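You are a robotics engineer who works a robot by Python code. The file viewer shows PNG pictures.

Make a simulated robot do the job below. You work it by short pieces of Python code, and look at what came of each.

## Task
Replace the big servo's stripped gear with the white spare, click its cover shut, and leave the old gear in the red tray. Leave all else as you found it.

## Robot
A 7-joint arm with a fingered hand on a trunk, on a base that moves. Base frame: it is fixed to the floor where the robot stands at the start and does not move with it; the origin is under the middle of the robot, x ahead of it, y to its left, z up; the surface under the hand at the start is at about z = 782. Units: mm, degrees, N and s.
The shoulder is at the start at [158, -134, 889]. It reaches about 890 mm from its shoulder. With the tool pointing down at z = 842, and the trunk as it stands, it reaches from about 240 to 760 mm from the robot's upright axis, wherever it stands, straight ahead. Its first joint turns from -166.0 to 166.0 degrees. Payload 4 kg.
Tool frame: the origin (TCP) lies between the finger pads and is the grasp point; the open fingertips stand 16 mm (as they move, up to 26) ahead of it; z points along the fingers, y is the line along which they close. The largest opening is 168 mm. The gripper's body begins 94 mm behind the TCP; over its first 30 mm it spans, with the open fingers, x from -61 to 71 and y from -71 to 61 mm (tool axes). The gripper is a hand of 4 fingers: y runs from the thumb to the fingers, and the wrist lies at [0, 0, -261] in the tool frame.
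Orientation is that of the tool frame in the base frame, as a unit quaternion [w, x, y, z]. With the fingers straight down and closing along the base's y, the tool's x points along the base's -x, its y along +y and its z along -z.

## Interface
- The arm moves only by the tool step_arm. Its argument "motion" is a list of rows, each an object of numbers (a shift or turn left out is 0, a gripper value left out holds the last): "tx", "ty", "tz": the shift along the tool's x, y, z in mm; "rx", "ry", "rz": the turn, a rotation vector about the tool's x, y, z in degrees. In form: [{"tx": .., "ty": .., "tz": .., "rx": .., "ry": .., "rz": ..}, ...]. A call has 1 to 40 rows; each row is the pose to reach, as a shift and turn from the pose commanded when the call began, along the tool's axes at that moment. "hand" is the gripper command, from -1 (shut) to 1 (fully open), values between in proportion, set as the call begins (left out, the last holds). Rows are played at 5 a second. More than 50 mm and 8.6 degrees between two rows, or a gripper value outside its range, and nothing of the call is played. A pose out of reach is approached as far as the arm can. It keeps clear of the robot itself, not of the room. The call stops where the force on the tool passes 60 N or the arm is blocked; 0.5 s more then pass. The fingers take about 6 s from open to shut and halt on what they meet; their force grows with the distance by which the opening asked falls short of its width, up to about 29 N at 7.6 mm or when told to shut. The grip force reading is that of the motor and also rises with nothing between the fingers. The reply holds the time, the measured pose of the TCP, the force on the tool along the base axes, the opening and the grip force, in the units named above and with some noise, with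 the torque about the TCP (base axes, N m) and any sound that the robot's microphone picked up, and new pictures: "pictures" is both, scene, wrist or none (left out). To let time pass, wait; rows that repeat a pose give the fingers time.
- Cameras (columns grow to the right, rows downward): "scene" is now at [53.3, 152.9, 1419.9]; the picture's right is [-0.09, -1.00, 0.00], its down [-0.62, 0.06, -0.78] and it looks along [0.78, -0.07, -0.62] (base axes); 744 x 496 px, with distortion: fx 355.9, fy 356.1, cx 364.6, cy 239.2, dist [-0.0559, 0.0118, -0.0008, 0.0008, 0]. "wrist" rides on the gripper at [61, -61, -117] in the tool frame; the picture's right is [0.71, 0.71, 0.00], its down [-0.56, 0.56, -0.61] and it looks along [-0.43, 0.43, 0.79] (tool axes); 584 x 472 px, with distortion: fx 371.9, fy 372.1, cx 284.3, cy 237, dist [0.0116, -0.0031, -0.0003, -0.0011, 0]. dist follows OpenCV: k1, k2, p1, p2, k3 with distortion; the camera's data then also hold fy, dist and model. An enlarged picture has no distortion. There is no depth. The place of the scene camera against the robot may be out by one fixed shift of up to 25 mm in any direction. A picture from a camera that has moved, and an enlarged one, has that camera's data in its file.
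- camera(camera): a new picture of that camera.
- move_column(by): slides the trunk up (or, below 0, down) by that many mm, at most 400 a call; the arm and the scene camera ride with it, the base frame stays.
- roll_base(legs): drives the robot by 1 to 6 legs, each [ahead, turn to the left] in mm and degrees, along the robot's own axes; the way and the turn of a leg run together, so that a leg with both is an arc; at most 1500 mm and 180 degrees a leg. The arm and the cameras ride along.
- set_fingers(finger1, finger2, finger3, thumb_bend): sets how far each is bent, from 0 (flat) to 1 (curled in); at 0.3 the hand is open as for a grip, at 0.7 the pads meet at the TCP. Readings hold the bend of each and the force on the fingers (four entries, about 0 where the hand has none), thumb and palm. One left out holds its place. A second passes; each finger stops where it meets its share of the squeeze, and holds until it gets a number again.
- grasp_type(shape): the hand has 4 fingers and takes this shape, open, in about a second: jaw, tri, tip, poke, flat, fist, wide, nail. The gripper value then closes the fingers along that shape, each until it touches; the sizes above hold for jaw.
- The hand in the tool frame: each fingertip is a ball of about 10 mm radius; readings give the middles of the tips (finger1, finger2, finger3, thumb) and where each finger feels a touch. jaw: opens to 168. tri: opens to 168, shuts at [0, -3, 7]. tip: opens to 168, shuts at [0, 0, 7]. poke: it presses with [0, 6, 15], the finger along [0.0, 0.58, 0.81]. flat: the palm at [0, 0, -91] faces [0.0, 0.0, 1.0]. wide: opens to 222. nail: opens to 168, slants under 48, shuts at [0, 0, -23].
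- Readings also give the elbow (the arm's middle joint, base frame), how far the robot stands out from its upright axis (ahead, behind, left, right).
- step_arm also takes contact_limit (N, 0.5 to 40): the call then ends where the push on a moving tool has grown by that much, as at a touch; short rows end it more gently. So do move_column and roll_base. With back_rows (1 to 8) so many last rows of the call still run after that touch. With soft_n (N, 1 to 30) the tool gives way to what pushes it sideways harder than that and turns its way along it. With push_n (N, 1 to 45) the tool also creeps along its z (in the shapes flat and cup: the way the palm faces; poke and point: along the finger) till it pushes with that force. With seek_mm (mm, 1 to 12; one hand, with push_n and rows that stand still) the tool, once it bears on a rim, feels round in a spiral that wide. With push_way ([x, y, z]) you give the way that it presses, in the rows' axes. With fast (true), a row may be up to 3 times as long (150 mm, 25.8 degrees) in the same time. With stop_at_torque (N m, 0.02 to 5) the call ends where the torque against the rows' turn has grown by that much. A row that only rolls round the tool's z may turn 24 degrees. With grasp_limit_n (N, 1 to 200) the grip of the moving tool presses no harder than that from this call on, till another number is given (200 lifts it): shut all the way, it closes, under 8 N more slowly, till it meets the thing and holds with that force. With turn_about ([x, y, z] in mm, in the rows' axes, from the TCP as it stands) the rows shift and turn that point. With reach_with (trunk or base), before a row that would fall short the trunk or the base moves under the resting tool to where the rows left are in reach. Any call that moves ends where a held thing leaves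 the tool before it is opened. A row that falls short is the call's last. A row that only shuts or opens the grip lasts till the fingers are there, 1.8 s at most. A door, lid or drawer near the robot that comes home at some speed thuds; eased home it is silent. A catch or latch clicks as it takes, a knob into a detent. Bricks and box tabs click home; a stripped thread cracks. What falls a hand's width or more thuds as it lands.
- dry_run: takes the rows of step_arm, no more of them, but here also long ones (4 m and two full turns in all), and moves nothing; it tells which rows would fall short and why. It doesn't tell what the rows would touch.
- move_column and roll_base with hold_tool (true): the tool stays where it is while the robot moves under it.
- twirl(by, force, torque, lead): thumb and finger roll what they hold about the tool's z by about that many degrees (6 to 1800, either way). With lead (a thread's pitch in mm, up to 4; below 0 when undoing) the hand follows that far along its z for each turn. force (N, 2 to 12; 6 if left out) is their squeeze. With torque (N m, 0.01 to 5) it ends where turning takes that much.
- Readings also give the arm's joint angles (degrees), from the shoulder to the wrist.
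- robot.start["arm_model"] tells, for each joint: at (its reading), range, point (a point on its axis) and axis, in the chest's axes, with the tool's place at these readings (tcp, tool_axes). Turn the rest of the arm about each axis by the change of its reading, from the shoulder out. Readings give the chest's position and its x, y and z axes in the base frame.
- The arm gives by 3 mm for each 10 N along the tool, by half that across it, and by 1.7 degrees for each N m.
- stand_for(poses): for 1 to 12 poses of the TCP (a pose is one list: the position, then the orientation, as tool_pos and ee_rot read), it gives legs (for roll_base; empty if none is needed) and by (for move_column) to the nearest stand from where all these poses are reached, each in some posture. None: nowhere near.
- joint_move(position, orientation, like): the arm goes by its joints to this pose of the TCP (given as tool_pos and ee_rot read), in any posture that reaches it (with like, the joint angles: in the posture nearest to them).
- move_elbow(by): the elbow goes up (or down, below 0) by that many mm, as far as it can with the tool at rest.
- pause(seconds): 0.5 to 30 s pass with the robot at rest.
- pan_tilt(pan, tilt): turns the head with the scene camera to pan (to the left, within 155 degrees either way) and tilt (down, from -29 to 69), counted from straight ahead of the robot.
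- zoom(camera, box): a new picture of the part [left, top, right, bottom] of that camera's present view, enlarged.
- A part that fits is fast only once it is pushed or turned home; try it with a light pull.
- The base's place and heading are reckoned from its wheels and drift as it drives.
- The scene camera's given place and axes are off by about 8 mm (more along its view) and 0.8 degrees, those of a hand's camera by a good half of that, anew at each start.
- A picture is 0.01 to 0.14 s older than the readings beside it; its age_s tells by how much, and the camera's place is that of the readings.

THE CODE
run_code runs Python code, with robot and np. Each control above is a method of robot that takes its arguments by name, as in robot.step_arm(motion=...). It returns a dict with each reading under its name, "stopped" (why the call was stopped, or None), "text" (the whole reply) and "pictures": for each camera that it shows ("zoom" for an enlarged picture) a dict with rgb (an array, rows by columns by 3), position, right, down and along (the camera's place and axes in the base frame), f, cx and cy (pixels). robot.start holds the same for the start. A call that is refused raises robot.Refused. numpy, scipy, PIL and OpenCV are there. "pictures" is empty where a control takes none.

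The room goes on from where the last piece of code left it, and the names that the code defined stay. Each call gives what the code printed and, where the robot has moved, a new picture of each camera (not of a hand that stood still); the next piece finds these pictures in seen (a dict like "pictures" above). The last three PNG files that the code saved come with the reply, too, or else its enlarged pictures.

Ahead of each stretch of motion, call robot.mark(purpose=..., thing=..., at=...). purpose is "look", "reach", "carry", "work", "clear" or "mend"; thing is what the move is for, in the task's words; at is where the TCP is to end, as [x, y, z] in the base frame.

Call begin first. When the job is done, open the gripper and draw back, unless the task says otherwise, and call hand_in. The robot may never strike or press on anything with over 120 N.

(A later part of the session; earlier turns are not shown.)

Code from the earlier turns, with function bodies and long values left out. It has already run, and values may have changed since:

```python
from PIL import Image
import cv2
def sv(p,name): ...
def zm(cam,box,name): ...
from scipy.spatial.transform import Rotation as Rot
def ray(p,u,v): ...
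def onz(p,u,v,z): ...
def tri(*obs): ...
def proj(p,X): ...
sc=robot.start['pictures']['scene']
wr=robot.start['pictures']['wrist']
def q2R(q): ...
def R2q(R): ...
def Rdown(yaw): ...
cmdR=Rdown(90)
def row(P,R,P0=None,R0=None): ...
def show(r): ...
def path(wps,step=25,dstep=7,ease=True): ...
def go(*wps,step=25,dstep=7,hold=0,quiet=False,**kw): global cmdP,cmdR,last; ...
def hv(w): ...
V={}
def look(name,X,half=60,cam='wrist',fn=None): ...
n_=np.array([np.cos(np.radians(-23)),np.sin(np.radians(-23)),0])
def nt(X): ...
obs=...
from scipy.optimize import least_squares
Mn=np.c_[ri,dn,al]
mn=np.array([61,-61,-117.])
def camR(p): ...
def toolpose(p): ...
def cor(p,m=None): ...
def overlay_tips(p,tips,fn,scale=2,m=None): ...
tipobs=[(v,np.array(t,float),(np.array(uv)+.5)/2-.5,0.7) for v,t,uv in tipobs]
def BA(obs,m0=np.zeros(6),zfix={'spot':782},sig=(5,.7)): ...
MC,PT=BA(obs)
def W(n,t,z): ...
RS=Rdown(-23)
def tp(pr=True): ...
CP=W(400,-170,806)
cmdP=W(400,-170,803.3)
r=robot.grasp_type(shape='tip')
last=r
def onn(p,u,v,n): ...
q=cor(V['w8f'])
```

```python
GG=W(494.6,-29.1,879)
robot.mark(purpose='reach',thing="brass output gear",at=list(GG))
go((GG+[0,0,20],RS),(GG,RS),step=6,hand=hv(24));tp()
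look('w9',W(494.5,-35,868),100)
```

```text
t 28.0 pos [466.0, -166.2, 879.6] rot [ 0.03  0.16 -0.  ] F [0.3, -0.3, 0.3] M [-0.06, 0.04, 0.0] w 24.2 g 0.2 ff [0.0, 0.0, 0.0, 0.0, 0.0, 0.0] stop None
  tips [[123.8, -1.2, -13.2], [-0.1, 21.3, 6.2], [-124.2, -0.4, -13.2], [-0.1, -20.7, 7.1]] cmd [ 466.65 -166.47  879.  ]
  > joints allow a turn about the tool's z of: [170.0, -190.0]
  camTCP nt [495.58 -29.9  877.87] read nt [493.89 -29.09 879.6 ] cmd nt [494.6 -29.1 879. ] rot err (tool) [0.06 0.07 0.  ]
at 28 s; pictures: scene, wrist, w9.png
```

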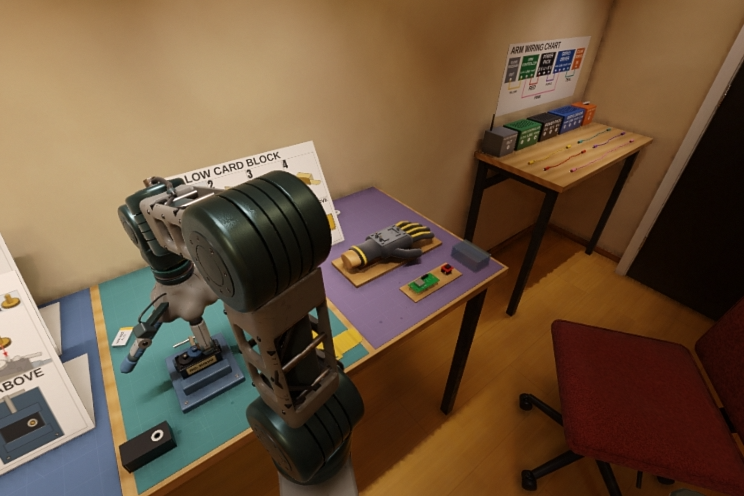

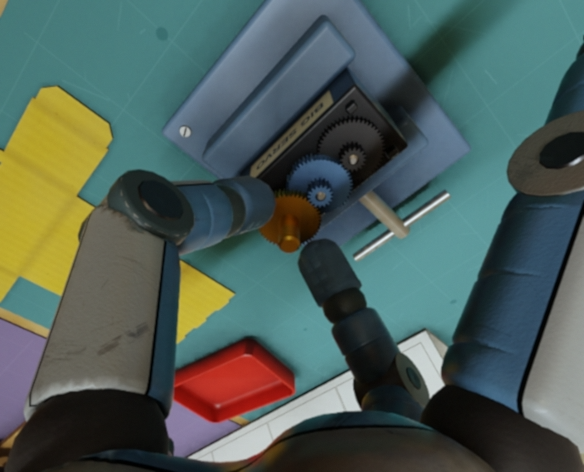

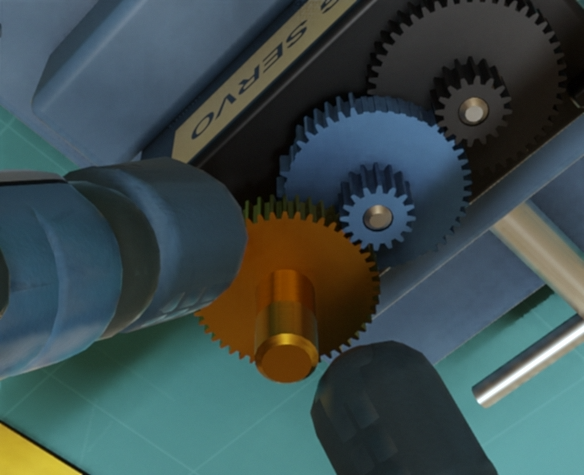

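```python
V['w9f']=seen['wrist']
obs['pin1']={'w9':(474,113),'w8b':(475,165)};obs['pin2']={'w9':(378,219),'w8b':(340,317.5)}
obs['shaft'].update({'w9':(286.5,363),'w8':(234,420),'w3':(251,338),'w4':(257,339)})
obs['ring'].update({'w3':(251,327),'w4':(257,327.5)})
obs['scrL']['w8c']=(289.5,25);obs['scrR'].update({'w8c':(110,229.5),'w4':(116.5,157),'w5':(100,183.5),'w9f':(185,131.5)})
obs['spot'].update({'w8c':(76,88),'w5':(66,36),'w3':(76,19),'w4':(81,18),'w9f':(162,33)})
MC,PT=BA(obs,MC)
for k,X in PT.items(): print(k,nt(X),tri(*[(cor(V[v]),*uv) for v,uv in obs[k].items()])[1])
def intool(p,u,v,y=0):
    q=cor(p);P,R=toolpose(p);o,d=ray(q,u,v);o=R.T@(o-P);d=R.T@d;return o+d*(y-o[1])/d[1]
P,R=toolpose(V['w9']);print(R.T@(PT['shaft']-P),intool(V['w9'],286.5,363,-1))
```

```text
mount [ 4.56 -5.66 -3.27  0.65  0.65  0.79] +- [0.61 0.66 0.47 0.11 0.11 0.21] rms 1.404898576405561
FL [476.13 -85.55 875.32] [0.39, 0.75, 0.49]
FR [475.81 -10.88 873.9 ] [0.44, 0.19, 0.63]
BR [513.27 -10.58 874.35] [0.62, 0.35, 0.28]
BL [512.47 -85.29 876.13] [0.2, 0.36, 0.38]
ring [494.89 -29.12 873.93] [0.24, 0.2, 0.4, 1.03, 0.89]
shaft [495.12 -28.98 878.16] [0.1, 0.23, 0.4, 1.28, 0.25, 1.02, 0.92]
scrL [442.86 -95.88 796.73] [0.14, 0.21, 0.77, 0.19, 0.46, 0.86]
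scrR [443.12   0.09 795.32] [0.28, 0.33, 0.99, 0.97, 2.22, 0.99]
barL [573.13 -82.1  810.34] [0.13, 0.44, 0.34]
labR [475.57 -21.42 824.73] [0.34, 0.39, 0.14]
spot [405.07 -27.34 779.89] [0.52, 0.74, 0.86, 1.8, 1.1, 1.15, 1.19]
barR [573.29 -12.53 809.68] [0.18, 0.18]
seamFL [476.87 -84.75 842.67] [0.51, 0.47, 0.12]
pin1 [492.75 -68.73 862.63] [0.68, 0.68]
pin2 [490.72 -52.09 872.98] [0.52, 0.52]
[-0.91 -0.46 -0.29] [ 0.86 -1.   -4.09]
at 28 s; pictures: none, as the robot has not moved
```

```python
off=np.array([-0.5,-1.6,-2.1])
for k in ('w0','w1','w2'): V[k]['P']=V[k]['cmdP']+off
for k in ('W0','wr'): V[k]['P']=V['w0']['P']
V['w2f']['P']=V['w2']['P']
for k in ('w3','w4','w5','w6','w7','w8','w8b','w8c','w9'): V[k]['P']=V[k]['cmdP'].copy()
V['w9f']['P']=V['w9']['P'];V['w8f']['P']=V['w8']['P']
def toolpose(p):
    R=camR(p)@Mn.T
    return (p['P'] if 'P' in p else np.array(p['position'])-R@mn),R
MC,PT=BA(obs,MC)
for k,X in PT.items(): print(k,nt(X),tri(*[(cor(V[v]),*uv) for v,uv in obs[k].items()])[1])
P,R=toolpose(V['w9']);print(R.T@(PT['shaft']-P),intool(V['w9'],286.5,363,0))
print(V['w3']['cx'],V['w4']['cx'],V['w9']['position'],V['w9f']['position'])
```

```text
mount [ 4.96 -6.65 -3.24  0.28  0.73  1.2 ] +- [0.6  0.61 0.56 0.11 0.11 0.24] rms 1.1450997584135425
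FL [476.49 -85.48 874.2 ] [0.86, 1.14, 0.33]
FR [475.11 -10.6  874.18] [0.32, 0.47, 0.46]
BR [512.62 -10.07 874.38] [0.55, 0.47, 0.39]
BL [512.95 -84.92 875.59] [0.21, 0.36, 0.19]
ring [494.36 -28.7  874.72] [0.27, 0.66, 0.32, 0.13, 0.5]
shaft [494.56 -28.39 879.14] [0.02, 0.7, 0.84, 0.82, 0.74, 0.51, 0.6]
scrL [443.05 -96.09 797.57] [0.34, 0.57, 0.52, 0.15, 0.23, 0.4]
scrR [442.07  -0.31 797.21] [0.49, 0.28, 0.22, 0.66, 0.59, 0.33]
barL [573.8  -81.65 809.7 ] [0.36, 0.37, 0.65]
labR [475.2  -21.48 824.43] [0.56, 0.77, 0.33]
spot [404.98 -28.04 780.48] [0.08, 0.3, 0.61, 0.6, 0.48, 0.33, 0.22]
barR [574.33 -11.2  807.86] [0.46, 0.46]
seamFL [477.07 -84.84 842.21] [0.32, 0.55, 0.26]
pin1 [492.2  -67.64 863.27] [0.27, 0.27]
pin2 [490.88 -50.2  871.76] [0.17, 0.17]
[-0.71 -0.04 -0.14] [-0.75  0.   -1.37]
288.9 294.8 [435.6 -86.3 995. ] [435.6 -86.3 995. ]
at 28 s; pictures: none, as the robot has not moved
```

```python
_look=look
def look(name,X,half=60,cam='wrist',fn=None):
    z=_look(name,X,half,cam,fn)
    if cam=='wrist': z['P']=cmdP.copy()
    return z
def near(name,box=(225,165,355,270)):
    z=robot.zoom(camera='wrist',box=list(box))['pictures']['zoom'];z['P']=cmdP.copy();z['cmdR']=cmdR;z['tp']=np.array(last['tool_pos']);V[name]=z;sv(z,name+'.png');return z
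GG=W(494.6,-28.5,879)
near('g0')
go((GG,RS),hand=-1,grasp_limit_n=12,hold=2);tp()
near('g1')
robot.mark(purpose='carry',thing="brass output gear",at=list(W(625,-25,805)))
if abs(last['contact_force'][2])<8 and last['grasp_force']>5:
    go((GG+[0,0,25],RS),step=4);tp()
    near('g2')
```

```text
t 30.2 pos [465.4, -165.6, 881.6] rot [ 0.  0. -0.] F [-0.9, 0.3, 2.3] M [-0.01, 0.01, 0.0] w 8.1 g 11.8 ff [0.1, 12.9, 0.1, 0.0, 13.8, 0.0] stop None
  tips [[102.5, 0.3, 1.6], [-0.3, 13.4, 6.2], [-103.7, 0.2, 1.9], [0.2, -12.6, 7.3]] cmd [ 466.42 -167.02  879.  ]
  > mean force: [-1.31, 0.19, 3.18]
  > touch: [-, [1.0, 14.2, 17.2], -, [1.9, -13.4, 16.7]]
  > joints allow a turn about the tool's z of: [170.0, -190.0]
  camTCP nt [495.21 -28.36 880.34] read nt [493.11 -29.41 881.6 ] cmd nt [494.6 -28.5 879. ] rot err (tool) [0.   0.06 0.03]
t 32.1 pos [466.0, -166.4, 904.0] rot [ 0.19  0.13 -0.  ] F [0.1, 0.8, -0.8] M [0.02, -0.01, 0.0] w 8.1 g 11.7 ff [0.1, 11.8, 0.0, 0.0, 12.1, 0.0] stop None
  tips [[96.2, -0.5, 5.4], [-0.3, 13.4, 6.2], [-96.9, 0.1, 5.3], [0.2, -12.6, 7.3]] cmd [ 466.42 -167.02  904.  ]
  > touch: [-, [1.3, 13.7, 17.6], -, [1.1, -13.1, 17.0]]
  > joints allow a turn about the tool's z of: [170.0, -190.0]
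  camTCP nt [494.56 -28.53 904.52] read nt [493.97 -28.91 904.  ] cmd nt [494.6 -28.5 904. ] rot err (tool) [0.1  0.07 0.  ]
at 32 s; pictures: scene, wrist, g0.png, g1.png, g2.png
```

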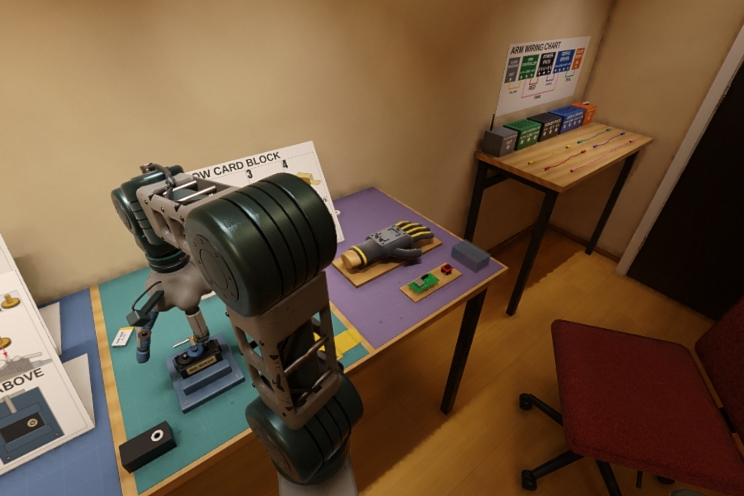

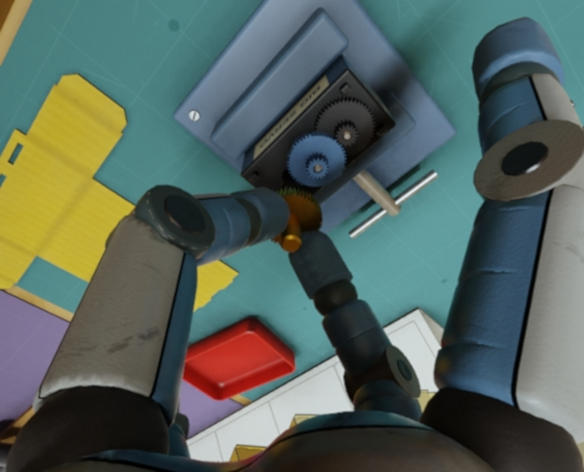

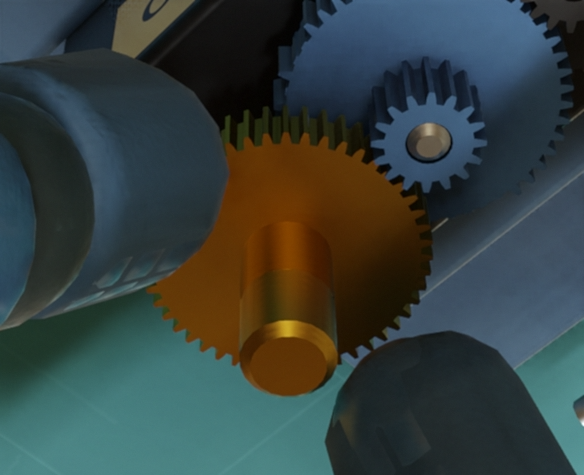

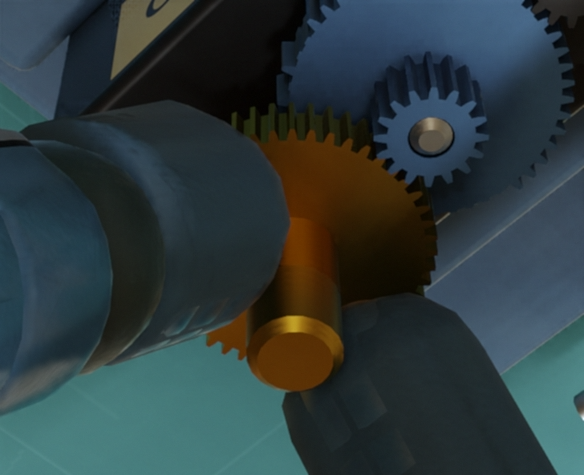

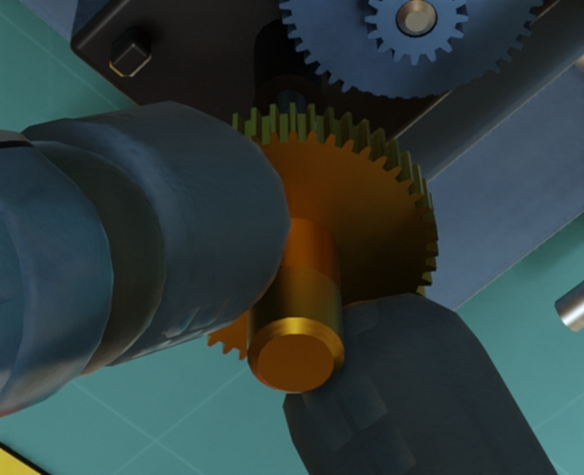

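```python
def intoolx(p,u,v,ax,val):
    q=cor(p);P,R=toolpose(p);o,d=ray(q,u,v);o=R.T@(o-P);d=R.T@d;return o+d*(val-o[ax])/d[ax]
print('knuckle',intoolx(seen['wrist'],182,211,0,14),intoolx(V['w9f'],160,199,0,14),intoolx(V['w2f'],53,160,0,14),intoolx(wr,63,163,0,14),'edge',intoolx(V['w9f'],106,200,0,13),intoolx(V['w9f'],135,170,0,13))
print('shaft top in tool',intool(V['g2'],295,362,0.3))
GP=W(652,-50,804)
robot.mark(purpose='carry',thing="brass output gear",at=list(GP))
go((W(530,-33,912),RS));tp()
look('w10',W(494.5,-45,860),60)
go((W(620,-46,900),RS),(GP+[0,0,50],RS),(GP+[0,0,10],RS),step=24);tp()
go((GP+[0,0,-4],RS),step=2,contact_limit=2);tp()
near('g3')
```

```text
knuckle [ 14.   -51.14 -45.43] [ 14.   -56.9  -46.48] [ 14.   -77.23 -55.59] [ 14.   -75.74 -54.72] edge [ 13.   -65.93 -55.91] [ 13.   -64.63 -41.1 ]
shaft top in tool [-0.18  0.3  -1.11]
t 32.9 pos [500.8, -175.6, 912.4] rot [ 0.13  0.22 -0.  ] F [0.5, 0.2, -0.1] M [-0.02, -0.04, -0.03] w 8.1 g 12.4 ff [0.1, 11.7, 0.0, 0.0, 12.0, 0.0] stop None
  tips [[96.2, -0.5, 5.4], [-0.3, 13.4, 6.2], [-96.9, 0.1, 5.3], [0.2, -12.6, 7.3]] cmd [ 500.76 -176.71  912.  ]
  > touch: [-, [0.9, 14.4, 16.8], -, [0.7, -13.0, 16.7]]
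  > joints allow a turn about the tool's z of: [170.0, -190.0]
  camTCP nt [529.44 -33.16 910.53] read nt [529.6  -34.04 912.4 ] cmd nt [530. -33. 912.] rot err (tool) [0.21 0.05 0.04]
t 35.1 pos [618.5, -206.9, 814.9] rot [ 0.06  0.32 -0.  ] F [-0.7, -0.2, -1.1] M [-0.01, 0.04, 0.02] w 8.1 g 11.9 ff [0.0, 11.3, 0.1, 0.1, 11.5, 0.0] stop None
  tips [[96.2, -0.5, 5.4], [-0.3, 13.4, 6.2], [-96.9, 0.1, 5.3], [0.2, -12.6, 7.3]] cmd [ 619.71 -208.73  814.  ]
  > touch: [-, [0.3, 13.7, 17.2], -, [0.3, -13.4, 17.5]]
  > joints allow a turn about the tool's z of: [170.0, -190.0]
  camTCP nt [650.86 -50.36 813.23] read nt [650.17 -51.21 814.9 ] cmd nt [652. -50. 814.] rot err (tool) [0.19 0.06 0.08]
t 37.3 pos [619.2, -207.6, 804.1] rot [ 0.03  0.16 -0.  ] F [0.1, 1.4, 0.2] M [0.0, -0.04, 0.0] w 8.1 g 12.3 ff [0.0, 11.9, 0.0, 0.1, 12.0, 0.0] stop stopped in row 8: the force on the tool changed by as much as was asked; the commanded pose now lies on the row's line, as far along as the tool got
  tips [[96.2, -0.5, 5.4], [-0.3, 13.4, 6.2], [-96.9, 0.1, 5.3], [0.2, -12.6, 7.3]] cmd [ 619.2 -207.6  804.1]
  > touch: [-, [0.3, 14.3, 17.7], -, [1.3, -12.6, 17.2]]
  > joints allow a turn about the tool's z of: [170.0, -190.0]
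  > stopped in row 8: the force on the tool changed by as much as was asked; the commanded pose now lies on the row's line, as far along as the tool got
  camTCP nt [651.98 -50.27 802.26] read nt [651.09 -50.84 804.1 ] cmd nt [651.09 -50.84 804.1 ] rot err (tool) [0.13 0.18 0.08]
at 37 s; pictures: scene, wrist, w10.png, g3.png
```

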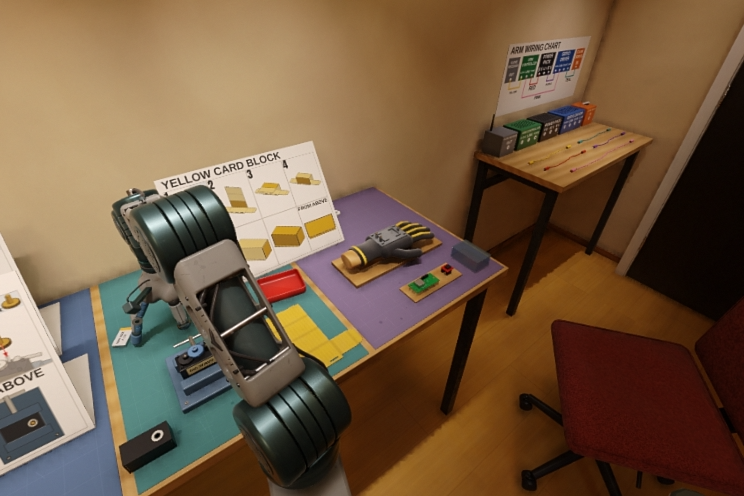

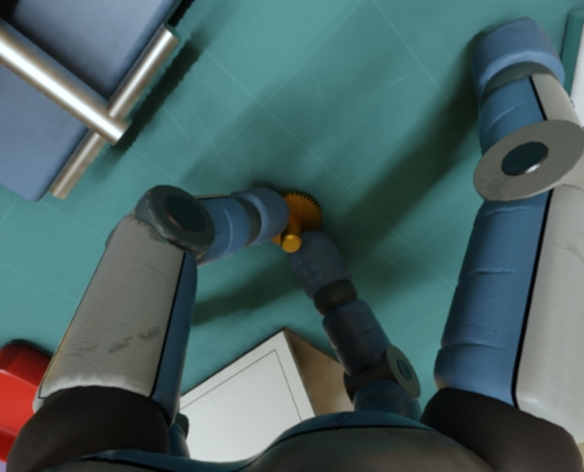

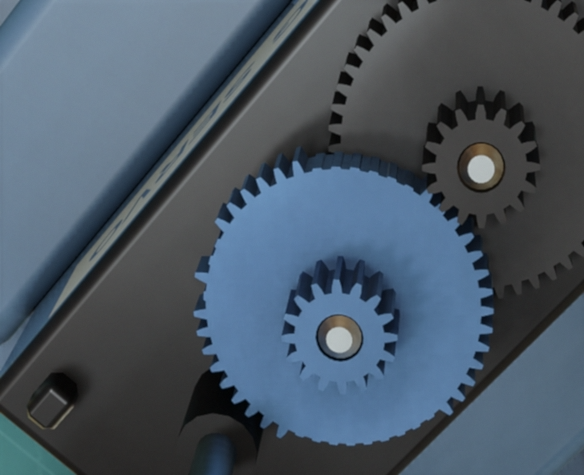

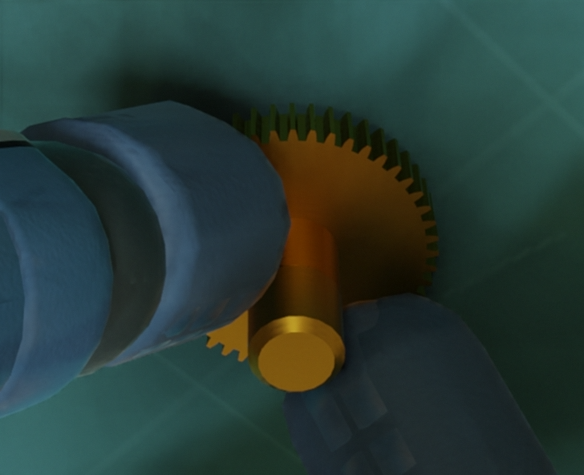

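```python
cmdP=W(652,-50,803.2);GPt=cmdP.copy()
obs['pin1']['w10']=(481,169);obs['pin2']['w10']=(339,340)
obs['pin2']['g0']=(429,143.5);obs['shaft']['g0']=(288,365.5);obs['pin2']['g2']=(417,18)
MC,PT=BA(obs,MC,zfix={'spot':780.5})
for k in ('pin1','pin2','shaft'): print(k,nt(PT[k]),tri(*[(cor(V[v]),*uv) for v,uv in obs[k].items()])[1])
robot.mark(purpose='clear',thing="brass output gear",at=list(GPt+[0,0,60]))
go((GPt+[0,0,1],RS),hand=hv(26),hold=1)
near('g4')
BG=W(494.5,-47.8,873)
robot.mark(purpose='reach',thing="stripped gear",at=list(BG))
go((GPt+[0,0,50],RS),(W(615,-49,900),RS),(W(520,-48,910),RS),(BG+[0,0,22],RS),(BG+[0,0,1],RS),step=22);tp()
near('b0')
```

```text
mount [ 4.88 -7.   -3.29  0.27  0.75  1.07] +- [0.61 0.67 0.56 0.11 0.11 0.23] rms 1.143454475710918
pin1 [495.91 -65.92 855.18] [0.35, 0.67, 0.33]
pin2 [495.75 -46.74 861.78] [0.12, 0.78, 0.26, 0.09, 0.45]
shaft [494.49 -28.45 879.32] [0.06, 0.81, 0.94, 0.69, 0.64, 0.57, 0.53, 0.69]
t 38.1 pos [620.1, -208.2, 804.8] rot [ 0.03  0.16 -0.  ] F [1.1, 0.5, -0.4] M [0.01, 0.01, 0.01] w 27.2 g 0.0 ff [0.1, 0.1, 0.0, 0.0, 0.1, 0.0] stop None
  tips [[119.3, -0.3, -8.3], [-0.2, 23.2, 5.7], [-121.4, 0.1, -10.2], [-0.4, -22.7, 6.8]] cmd [ 619.71 -208.73  804.2 ]
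  > joints allow a turn about the tool's z of: [170.0, -190.0]
t 41.1 pos [474.9, -149.2, 871.8] rot [ 0.03  0.16 -0.  ] F [0.2, -0.5, 0.0] M [0.0, -0.03, 0.0] w 26.7 g 0.1 ff [0.1, 0.0, 0.2, 0.1, 0.0, 0.0] stop None
  tips [[124.2, -0.2, -13.7], [0.8, 23.2, 7.4], [-124.6, 0.2, -13.4], [-0.5, -22.9, 5.8]] cmd [ 473.87 -149.22  874.  ]
  > joints allow a turn about the tool's z of: [170.0, -190.0]
  camTCP nt [494.87 -48.77 870.73] read nt [495.44 -48.22 871.8 ] cmd nt [494.5 -47.8 874. ] rot err (tool) [ 0.18 -0.02 -0.01]
at 41 s; pictures: scene, wrist, g4.png, b0.png
```

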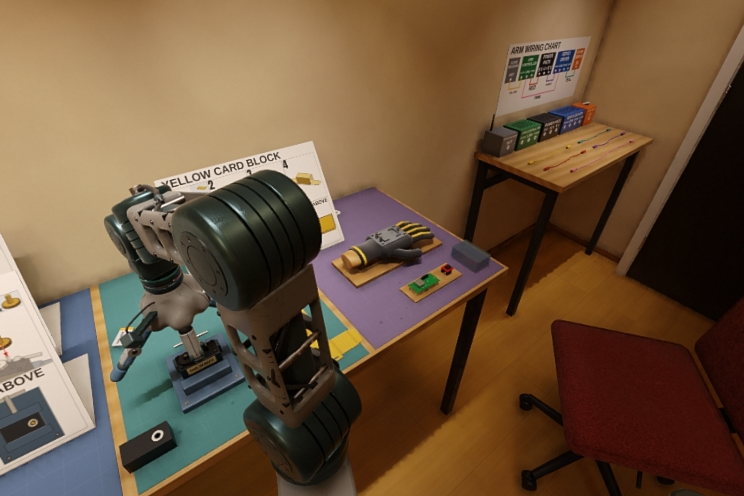

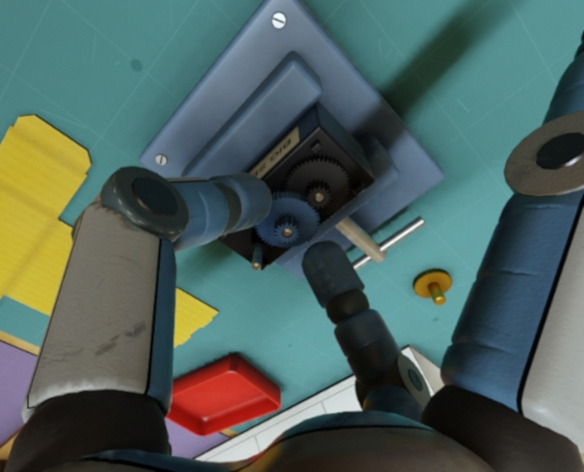

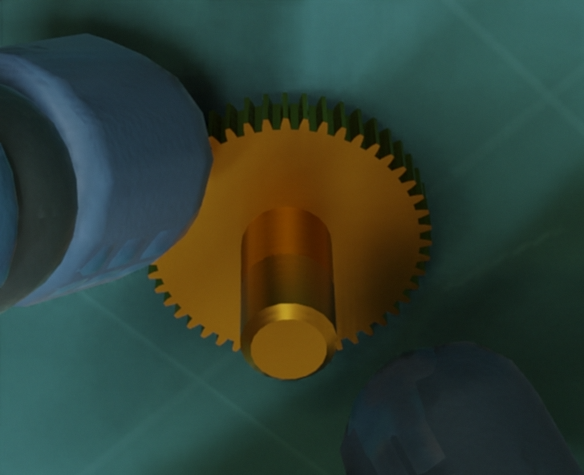

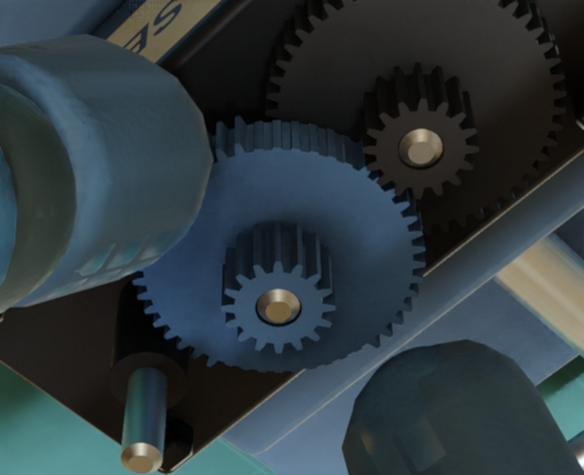

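```python
V['b0f']=seen['wrist']
obs['pin1']['b0']=(421,151);obs['pin2']['b0']=(279,309.5);obs['pin3']={'b0':(142,461)}
obs['scrL']['b0f']=(279,21);obs['scrR']['b0f']=(161,160.5);obs['spot']['b0f']=(137,66)
obs['scrL']['w8f']=(284,43);obs['scrR']['w8f']=(191,148.5)
ST={'w0':['w0','W0','wr'],'w1':['w1'],'w2':['w2','w2f'],'w3':['w3'],'w4':['w4'],'w5':['w5'],'w8':['w8','w8b','w8c','w8f'],'w9':['w9','w9f','g0'],'g2':['g2'],'w10':['w10'],'b0':['b0','b0f']}
def rawpose(p):
    R=camR(p)@Mn.T;return np.array(p['position'])-R@mn,R
def mkcam(p,P,R,m=None):
    m=MC if m is None else m
    Rc=R@Rot.from_rotvec(np.radians(m[3:6])).as_matrix()@Mn
    q={k:p[k] for k in ('f','cx','cy','fy','dist') if k in p};q['position']=P+R@(mn+m[:3]);q['right'],q['down'],q['along']=Rc.T;return q
def BA2():
    keys=list(obs);sts=list(ST)
    X0=[PT.get(k,W(494.5,-28.5,868)) for k in keys]
    P0={};R0={}
    for s in sts:
        P,R=rawpose(V[s]);R0[s]=R;P0[s]=(P+V[s]['tp'])/2 if s=='b0' else (P+V[s]['tp']+V[s]['P'])/3
    def res(x):
        m=x[:6];D=x[6:6+6*len(sts)].reshape(-1,6);X=dict(zip(keys,x[6+6*len(sts):].reshape(-1,3)));cs={};ps={};r=[]
        for s,d in zip(sts,D):
            P=P0[s]+d[:3];R=R0[s]@Rot.from_rotvec(np.radians(d[3:])).as_matrix()
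            for v in ST[s]: cs[v]=mkcam(V[v],P,R,m);ps[v]=(P,R)
            r+=list(d[:3]/.55)+list(d[3:]/.08)
        for k in keys:
            sg=0.1 if k.startswith('pin') or k in('shaft','ring') else (0.2 if k.startswith('scr') else 0.45)
            for v,uv in obs[k].items(): r+=list((proj(cs[v],X[k])-uv)/cs[v]['f']*np.linalg.norm(X[k]-cs[v]['position'])/(sg*(2 if 'dist' in V[v] else 1)))
        r.append((X['spot'][2]-780.5)/1.5)
        a,b,c,s_=[nt(X[k]) for k in('pin1','pin2','pin3','shaft')]
        r+=list((a+c-2*b)/.05)+list((c-s_)[:2]/.15)+[(a[0]-c[0])/.3,(X['scrL'][2]-X['scrR'][2])/.2,((nt(X['scrL'])[1]+nt(X['scrR'])[1])/2-b[1])/.3]
        for v,t,uv,s in tipobs:
            P,R=ps[v];Xi=P+R@t;r+=list((proj(cs[v],Xi)-uv)/cs[v]['f']*np.linalg.norm(Xi-cs[v]['position'])/s)
        return np.r_[r,m[:3]/5,m[3:]/.7]
    s=least_squares(res,np.r_[MC,np.zeros(6*len(sts)),np.ravel(X0)],loss='soft_l1',max_nfev=25)
    x=s.x;print('mount',x[:6],'rms',np.sqrt(np.mean(s.fun**2)))
    for st,d in zip(sts,x[6:6+6*len(sts)].reshape(-1,6)): print(st,nt(P0[st]+d[:3]),'cmd',nt(V[st]['P']),d[3:])
    return x[:6],dict(zip(keys,x[6+6*len(sts):].reshape(-1,3)))
MC,PT=BA2()
for k in ('pin1','pin2','pin3','shaft','ring','scrL','scrR','spot'): print(k,nt(PT[k]))
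print(intool(V['g2'],295,362,0.3),intool(V['b0'],279,309.5,0))
```

```text
mount [ 4.21 -5.32 -3.07  0.67  0.69  0.64] rms 0.6997560497490806
w0 [ 383.95  -48.02 1023.49] cmd [ 383.66  -48.46 1022.7 ] [0.04 0.02 0.02]
w1 [447.07 -53.51 998.91] cmd [446.27 -52.99 997.9 ] [-0.03 -0.01  0.02]
w2 [495.76 -58.91 943.65] cmd [495.93 -58.85 942.9 ] [0.01 0.04 0.01]
w3 [493.96 -47.96 868.89] cmd [494.5 -48.  868. ] [-0.    0.01  0.  ]
w4 [493.86 -47.99 868.07] cmd [494.5 -48.  868. ] [0.   0.01 0.02]
w5 [495.14 -48.76 918.52] cmd [494.5 -48.  918. ] [-0.02  0.01 -0.  ]
w8 [480.32 -60.7  929.87] cmd [480. -60. 930.] [-0.02 -0.09 -0.03]
w9 [494.46 -29.46 878.23] cmd [494.6 -29.1 879. ] [ 0.   -0.03 -0.02]
g2 [494.02 -28.86 903.98] cmd [494.6 -28.5 904. ] [ 0.  0. -0.]
w10 [528.91 -33.77 911.09] cmd [530. -33. 912.] [ 0.  0. -0.]
b0 [494.85 -49.01 871.03] cmd [494.5 -47.8 874. ] [-0.01  0.01  0.  ]
pin1 [494.91 -66.87 857.75]
pin2 [494.94 -48.03 864.12]
pin3 [494.97 -29.18 870.49]
shaft [494.97 -29.2  880.13]
ring [494.67 -29.41 876.09]
scrL [443.08 -95.78 798.16]
scrR [443.1   -0.33 798.07]
spot [405.51 -27.29 781.29]
[ 0.81  0.3  -2.61] [-0.85  0.    6.61]
at 41 s; pictures: none, as the robot has not moved
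```

```python
cmdP=W(494.8,-48.8,871.1)
BG=W(494.9,-48.1,872)
go((BG,RS),hand=-1,grasp_limit_n=10,hold=2);tp()
near('b1');V['b1f']=robot.camera(camera='wrist')['pictures']['wrist']
robot.mark(purpose='carry',thing="stripped gear",at=list(W(615,170,810)))
if abs(last['contact_force'][2])<8 and last['grasp_force']>5:
    go((BG+[0,0,17],RS),step=3.5);tp()
    near('b2',(225,130,385,260))
```

```text
t 42.2 pos [472.9, -148.9, 875.2] rot [ 0.03  0.16 -0.  ] F [-0.6, -0.3, 4.7] M [-0.01, 0.04, -0.03] w 4.5 g 9.4 ff [0.0, 3.6, 0.0, 0.0, 4.5, 0.0] stop None
  tips [[124.2, -0.2, -13.7], [-0.5, 12.2, 6.3], [-124.6, 0.2, -13.4], [0.9, -14.2, 8.7]] cmd [ 474.35 -149.1   872.  ]
  > mean force: [-0.21, 0.14, 3.05]
  > touch: [-, [1.4, 13.0, 17.7], -, [1.0, -14.0, 17.6]]
  > joints allow a turn about the tool's z of: [170.0, -190.0]
  camTCP nt [494.86 -47.77 874.96] read nt [493.49 -47.71 875.2 ] cmd nt [494.9 -48.1 872. ] rot err (tool) [0.11 0.12 0.01]
t 43.9 pos [474.0, -148.9, 893.1] rot [ 0.03  0.16 -0.  ] F [0.4, -0.4, 0.4] M [0.01, -0.02, 0.03] w 9.3 g 9.8 ff [0.0, 9.3, 0.0, 0.0, 9.3, 0.0] stop None
  tips [[97.9, -0.3, 4.9], [-0.5, 12.2, 6.3], [-97.0, -0.9, 5.0], [0.1, -14.2, 5.9]] cmd [ 474.35 -149.1   889.  ]
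  > touch: [-, [2.2, 13.7, 16.2], -, [1.6, -14.2, 17.3]]
  > joints allow a turn about the tool's z of: [170.0, -190.0]
  camTCP nt [494.64 -47.22 891.06] read nt [494.5  -48.14 893.1 ] cmd nt [494.9 -48.1 889. ] rot err (tool) [ 0.09  0.04 -0.07]
at 44 s; pictures: scene, wrist, b1.png, b2.png
```

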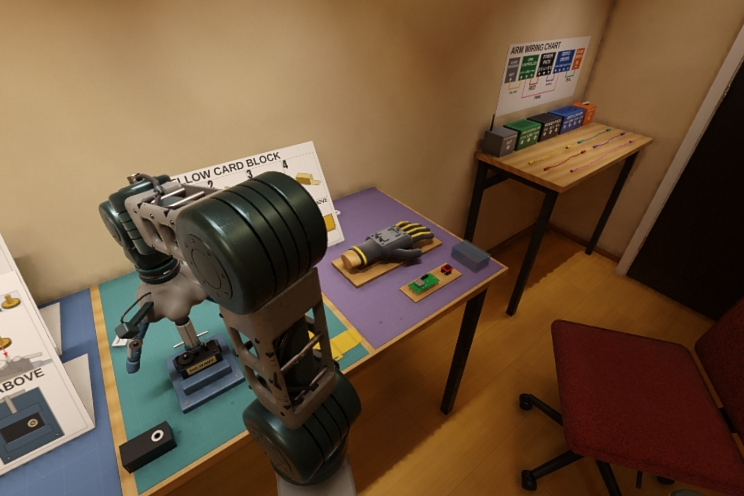

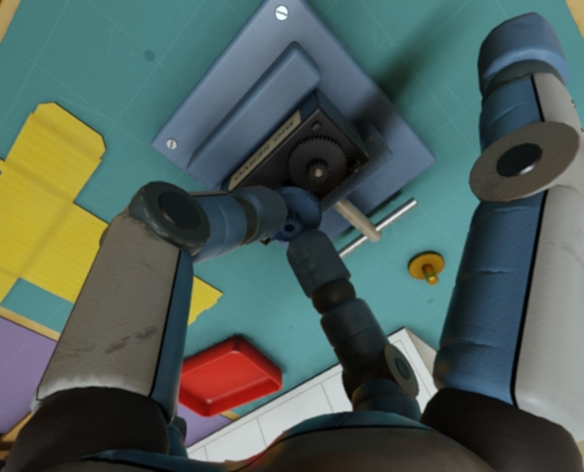

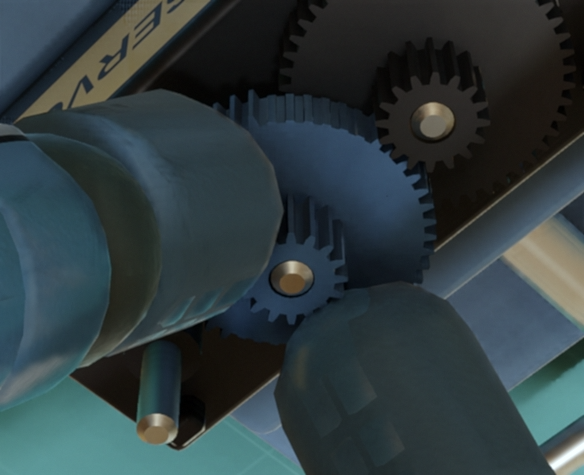

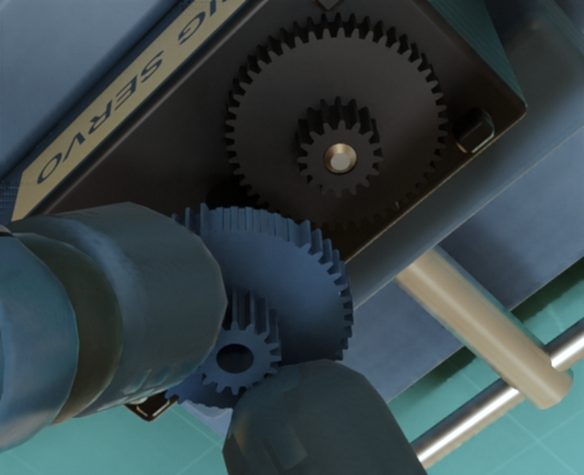

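```python
cmdP=cmdP+W(494.5,-47.8,874)-W(494.8,-48.8,871.1)
near('b3');look('s9',cmdP+[0,0,-20],36,'scene')
print(intool(V['b1'],292,279,0),intool(V['b3'],289,284,-0.8))
```

```text
[0.95 0.   9.76] [ 1.31 -0.8   7.79]
at 44 s; pictures: b3.png, s9.png
```

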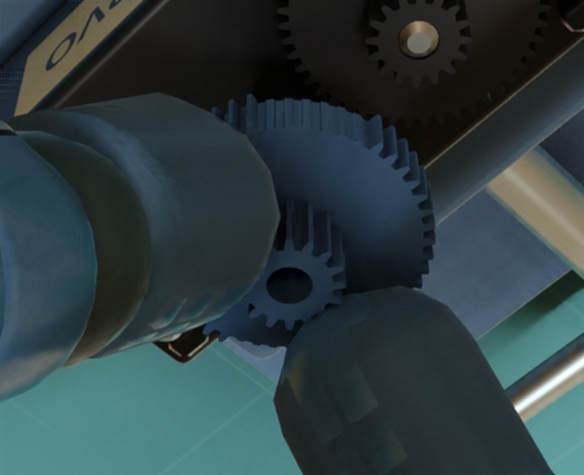

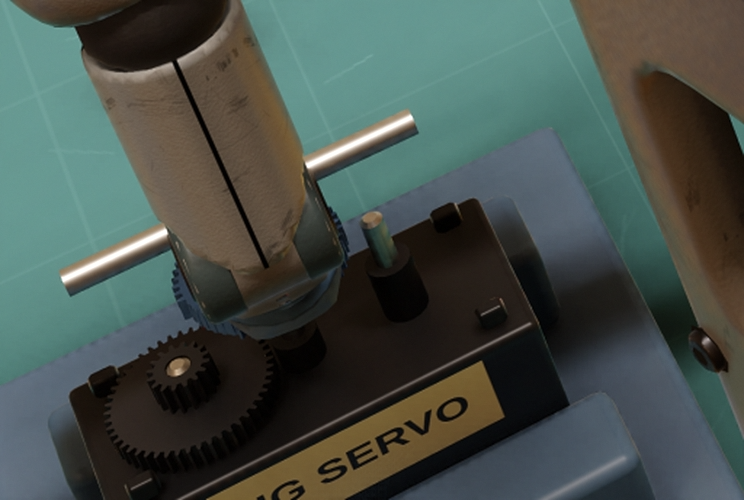

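```python
look('t0',W(618,173,795),75)
p=V['s6f'];Image.fromarray(cv2.resize(p['rgb'][255:315,240:330],None,fx=8,fy=8,interpolation=cv2.INTER_CUBIC)).save('a.png')
p=sc;Image.fromarray(cv2.resize(p['rgb'][290:350,555:645],None,fx=8,fy=8,interpolation=cv2.INTER_CUBIC)).save('b.png')
```

```text
at 44 s; pictures: t0.png, a.png, b.png
```

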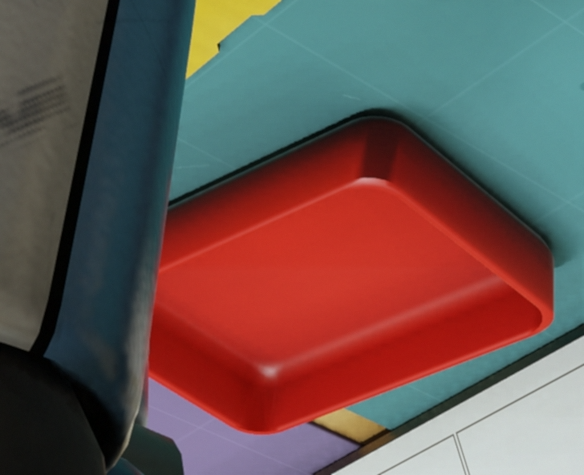

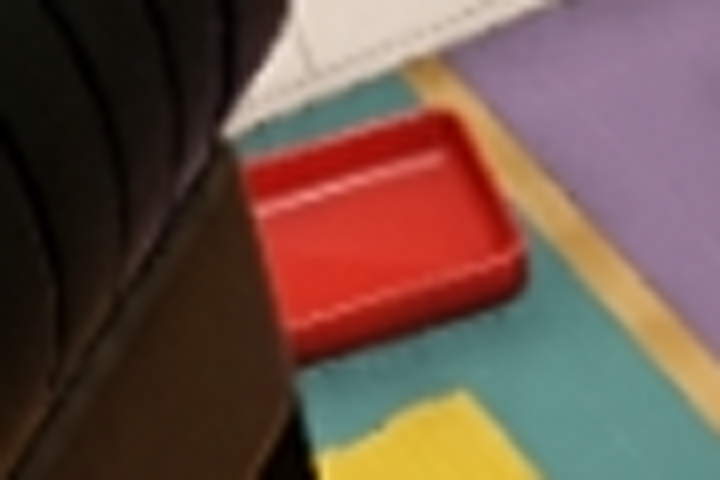

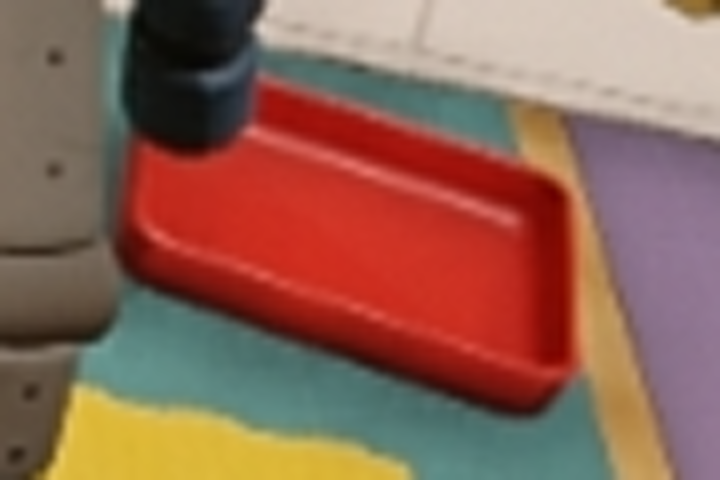

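```python
q=cor(V['t0'])
print(nt(onz(q,378,113,781)),nt(onz(q,553,250,781)))
for z in (800,803,806):
    X=np.array([nt(onz(q,*uv,z)) for uv in [(375,169),(563,325),(252,442),(160,270),(148,375)]]);print(z,X[:,:2].tolist(),(X[0]+X[2])/2)
print('card',nt(onz(q,583,325,781)),nt(onz(q,320,472,781)))
```

```text
[599.65 127.58 781.  ] [671.   138.69 781.  ]
800 [[598.347444017326, 124.13290228154246], [676.4372967908218, 140.36237283075056], [655.0289466979365, 246.63386837304336], [586.134493565013, 193.92293473754694], [612.705763003688, 237.50398850547572]] [626.69 185.38 800.  ]
803 [[595.9437620182955, 120.79113070938335], [672.9291842992424, 136.7910666709868], [651.8236140656855, 241.55955668827073], [583.9035402164342, 189.5941176379239], [610.0990102503014, 232.55880137864398]] [623.88 181.18 803.  ]
806 [[593.5400800192651, 117.44935913722422], [669.4210718076629, 133.219760511223], [648.6182814334346, 236.48524500349802], [581.6725868678553, 185.2653005383008], [607.4922574969147, 227.61361425181224]] [621.08 176.97 806.  ]
card [702.75 158.96 781.  ] [702.58 278.74 781.  ]
at 44 s; pictures: none, as the robot has not moved
```

```python
TP=W(626,176,805.5);RT=Rdown(-34.5)
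robot.mark(purpose='carry',thing="stripped gear",at=list(TP))
go((W(520,-18,912),RS),hold=1);tp()
look('w11',W(494.5,-45,860),65);V['w11f']=robot.camera(camera='wrist')['pictures']['wrist']
go((W(600,130,900),Rdown(-32)),(TP+[0,0,55],RT),(TP+[0,0,22],RT),step=26);tp()
look('t1',TP,200)
```

```text
t 44.9 pos [484.9, -185.8, 913.2] rot [ 0.03  0.16 -0.  ] F [0.2, 0.1, 0.8] M [0.04, -0.02, -0.05] w 9.3 g 10.0 ff [0.1, 9.2, 0.0, 0.0, 9.3, 0.0] stop None
  tips [[97.9, -0.3, 4.9], [-0.5, 12.2, 6.3], [-97.0, -0.9, 5.0], [0.1, -14.2, 5.9]] cmd [ 485.7  -186.61  912.  ]
  > touch: [-, [2.2, 12.8, 17.1], -, [1.5, -14.7, 17.6]]
  > joints allow a turn about the tool's z of: [180.0, -190.0]
  camTCP nt [518.65 -17.28 913.66] read nt [518.95 -18.44 913.2 ] cmd nt [520. -18. 912.] rot err (tool) [0.07 0.06 0.05]
t 47.8 pos [508.0, -405.5, 829.7] rot [-0.2  -0.11  0.04] F [0.2, -0.1, -0.4] M [0.01, 0.03, 0.0] w 9.3 g 10.4 ff [0.0, 8.9, 0.0, 0.1, 8.9, 0.0] stop None
  tips [[97.9, -0.3, 4.9], [-0.5, 12.2, 6.3], [-97.0, -0.9, 5.0], [0.1, -14.2, 5.9]] cmd [ 507.47 -406.61  827.5 ]
  > touch: [-, [2.3, 12.3, 17.0], -, [1.4, -14.6, 16.8]]
  > joints allow a turn about the tool's z of: [180.0, -170.0]
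  camTCP nt [626.46 175.91 828.13] read nt [626.06 174.77 829.7 ] cmd nt [626.  176.  827.5] rot err (tool) [-0.1  -0.03  0.09]
at 48 s; pictures: scene, wrist, w11.png, t1.png
```

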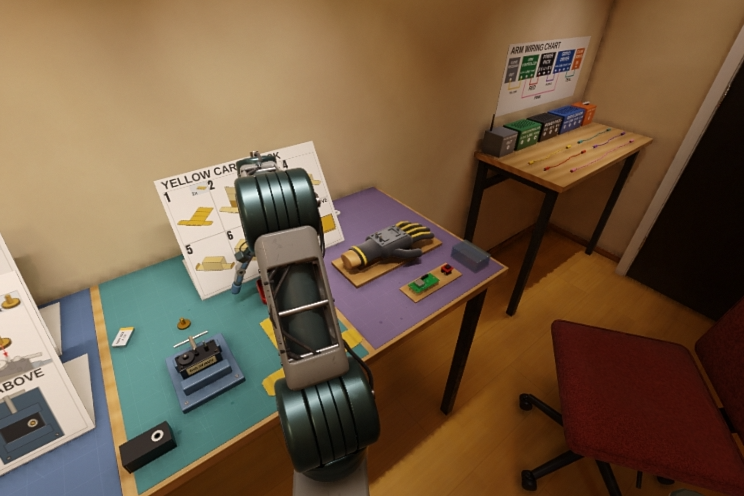

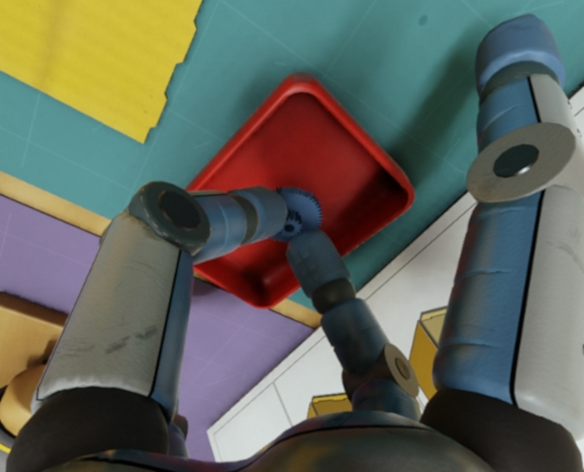

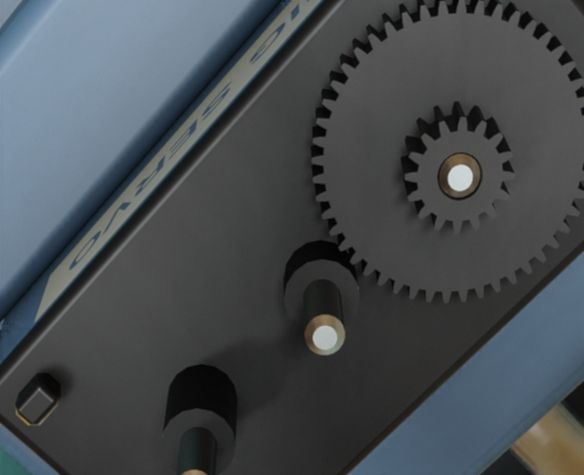

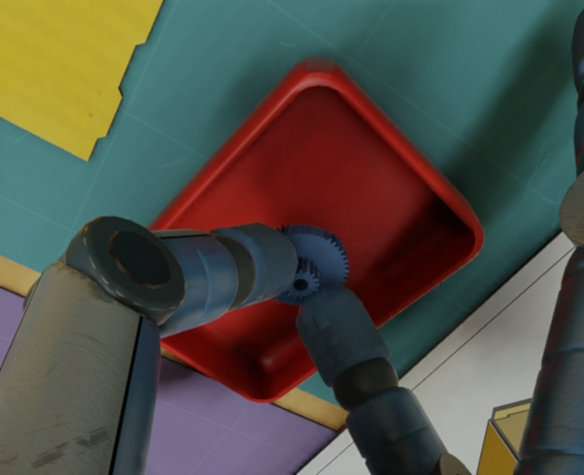

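```python
go((TP+[0,0,-4],RT),step=3,contact_limit=2);tp()
Pm=(tp(False)[0]+np.array(last['tool_pos']))/2;cmdP=np.array([TP[0],TP[1],Pm[2]])
robot.mark(purpose='clear',thing="stripped gear",at=list(W(500,150,1000)))
go((cmdP+[0,0,1],RT),hand=hv(20),hold=1)
near('t2')
go((cmdP+[0,0,60],RT),(W(590,168,920),RT),(W(500,150,950),RT),step=26);tp()
print(last['joint angles'],last['stands out'],last['robot x, y, heading'],last['trunk travel left (down, up)'],last['elbow'])
look('t3',TP,100)
```

```text
t 50.3 pos [508.3, -405.8, 806.1] rot [-0.2  -0.11  0.04] F [-0.5, -0.8, 1.0] M [-0.02, -0.02, 0.01] w 9.3 g 9.9 ff [0.1, 9.8, 0.1, 0.0, 9.8, 0.0] stop stopped in row 10: the force on the tool changed by as much as was asked; the commanded pose now lies on the row's line, as far along as the tool got
  tips [[97.9, -0.3, 4.9], [-0.5, 12.2, 6.3], [-97.0, -0.9, 5.0], [0.1, -14.2, 5.9]] cmd [ 508.3 -405.8  806.1]
  > touch: [-, [1.9, 13.0, 16.6], -, [1.6, -14.9, 17.0]]
  > joints allow a turn about the tool's z of: [180.0, -170.0]
  > stopped in row 10: the force on the tool changed by as much as was asked; the commanded pose now lies on the row's line, as far along as the tool got
  camTCP nt [626.44 175.55 805.55] read nt [626.45 174.93 806.1 ] cmd nt [626.45 174.93 806.1 ] rot err (tool) [-0.13 -0.11  0.04]
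t 51.1 pos [508.4, -407.6, 808.4] rot [-0.2  -0.11  0.04] F [0.0, 0.5, -0.2] M [0.0, -0.02, 0.0] w 20.2 g 0.0 ff [0.1, 0.0, 0.1, 0.0, 0.0, 0.0] stop None
  tips [[122.9, 0.6, -11.2], [0.4, 20.6, 6.9], [-123.3, 0.2, -11.4], [-0.1, -20.2, 6.7]] cmd [ 507.47 -406.61  806.83]
  > joints allow a turn about the tool's z of: [180.0, -170.0]
t 53.7 pos [402.5, -334.2, 950.1] rot [-0.26 -0.01 -0.06] F [0.1, -0.2, -0.4] M [-0.06, 0.03, 0.01] w 20.7 g 0.0 ff [0.1, 0.0, 0.0, 0.0, 0.0, 0.1] stop None
  tips [[124.1, 0.2, -10.6], [0.4, 20.6, 6.9], [-124.5, 0.0, -13.1], [-0.1, -20.2, 6.7]] cmd [ 401.64 -333.44  950.  ]
  > joints allow a turn about the tool's z of: [190.0, -180.0]
  camTCP nt [501.54 149.04 949.89] read nt [501.09 150.36 950.1 ] cmd nt [500. 150. 950.] rot err (tool) [-0.11 -0.07 -0.02]
[61.0, -25.5, -0.4, 101.7, 0.9, 78.5, -1.7] [488.0, 255.0, 267.0, 452.0] [2.8, -2.0, -0.1] [-454.0, 136.0] [166.9, -163.0, 1232.5]
at 54 s; pictures: scene, wrist, t2.png, t3.png
```

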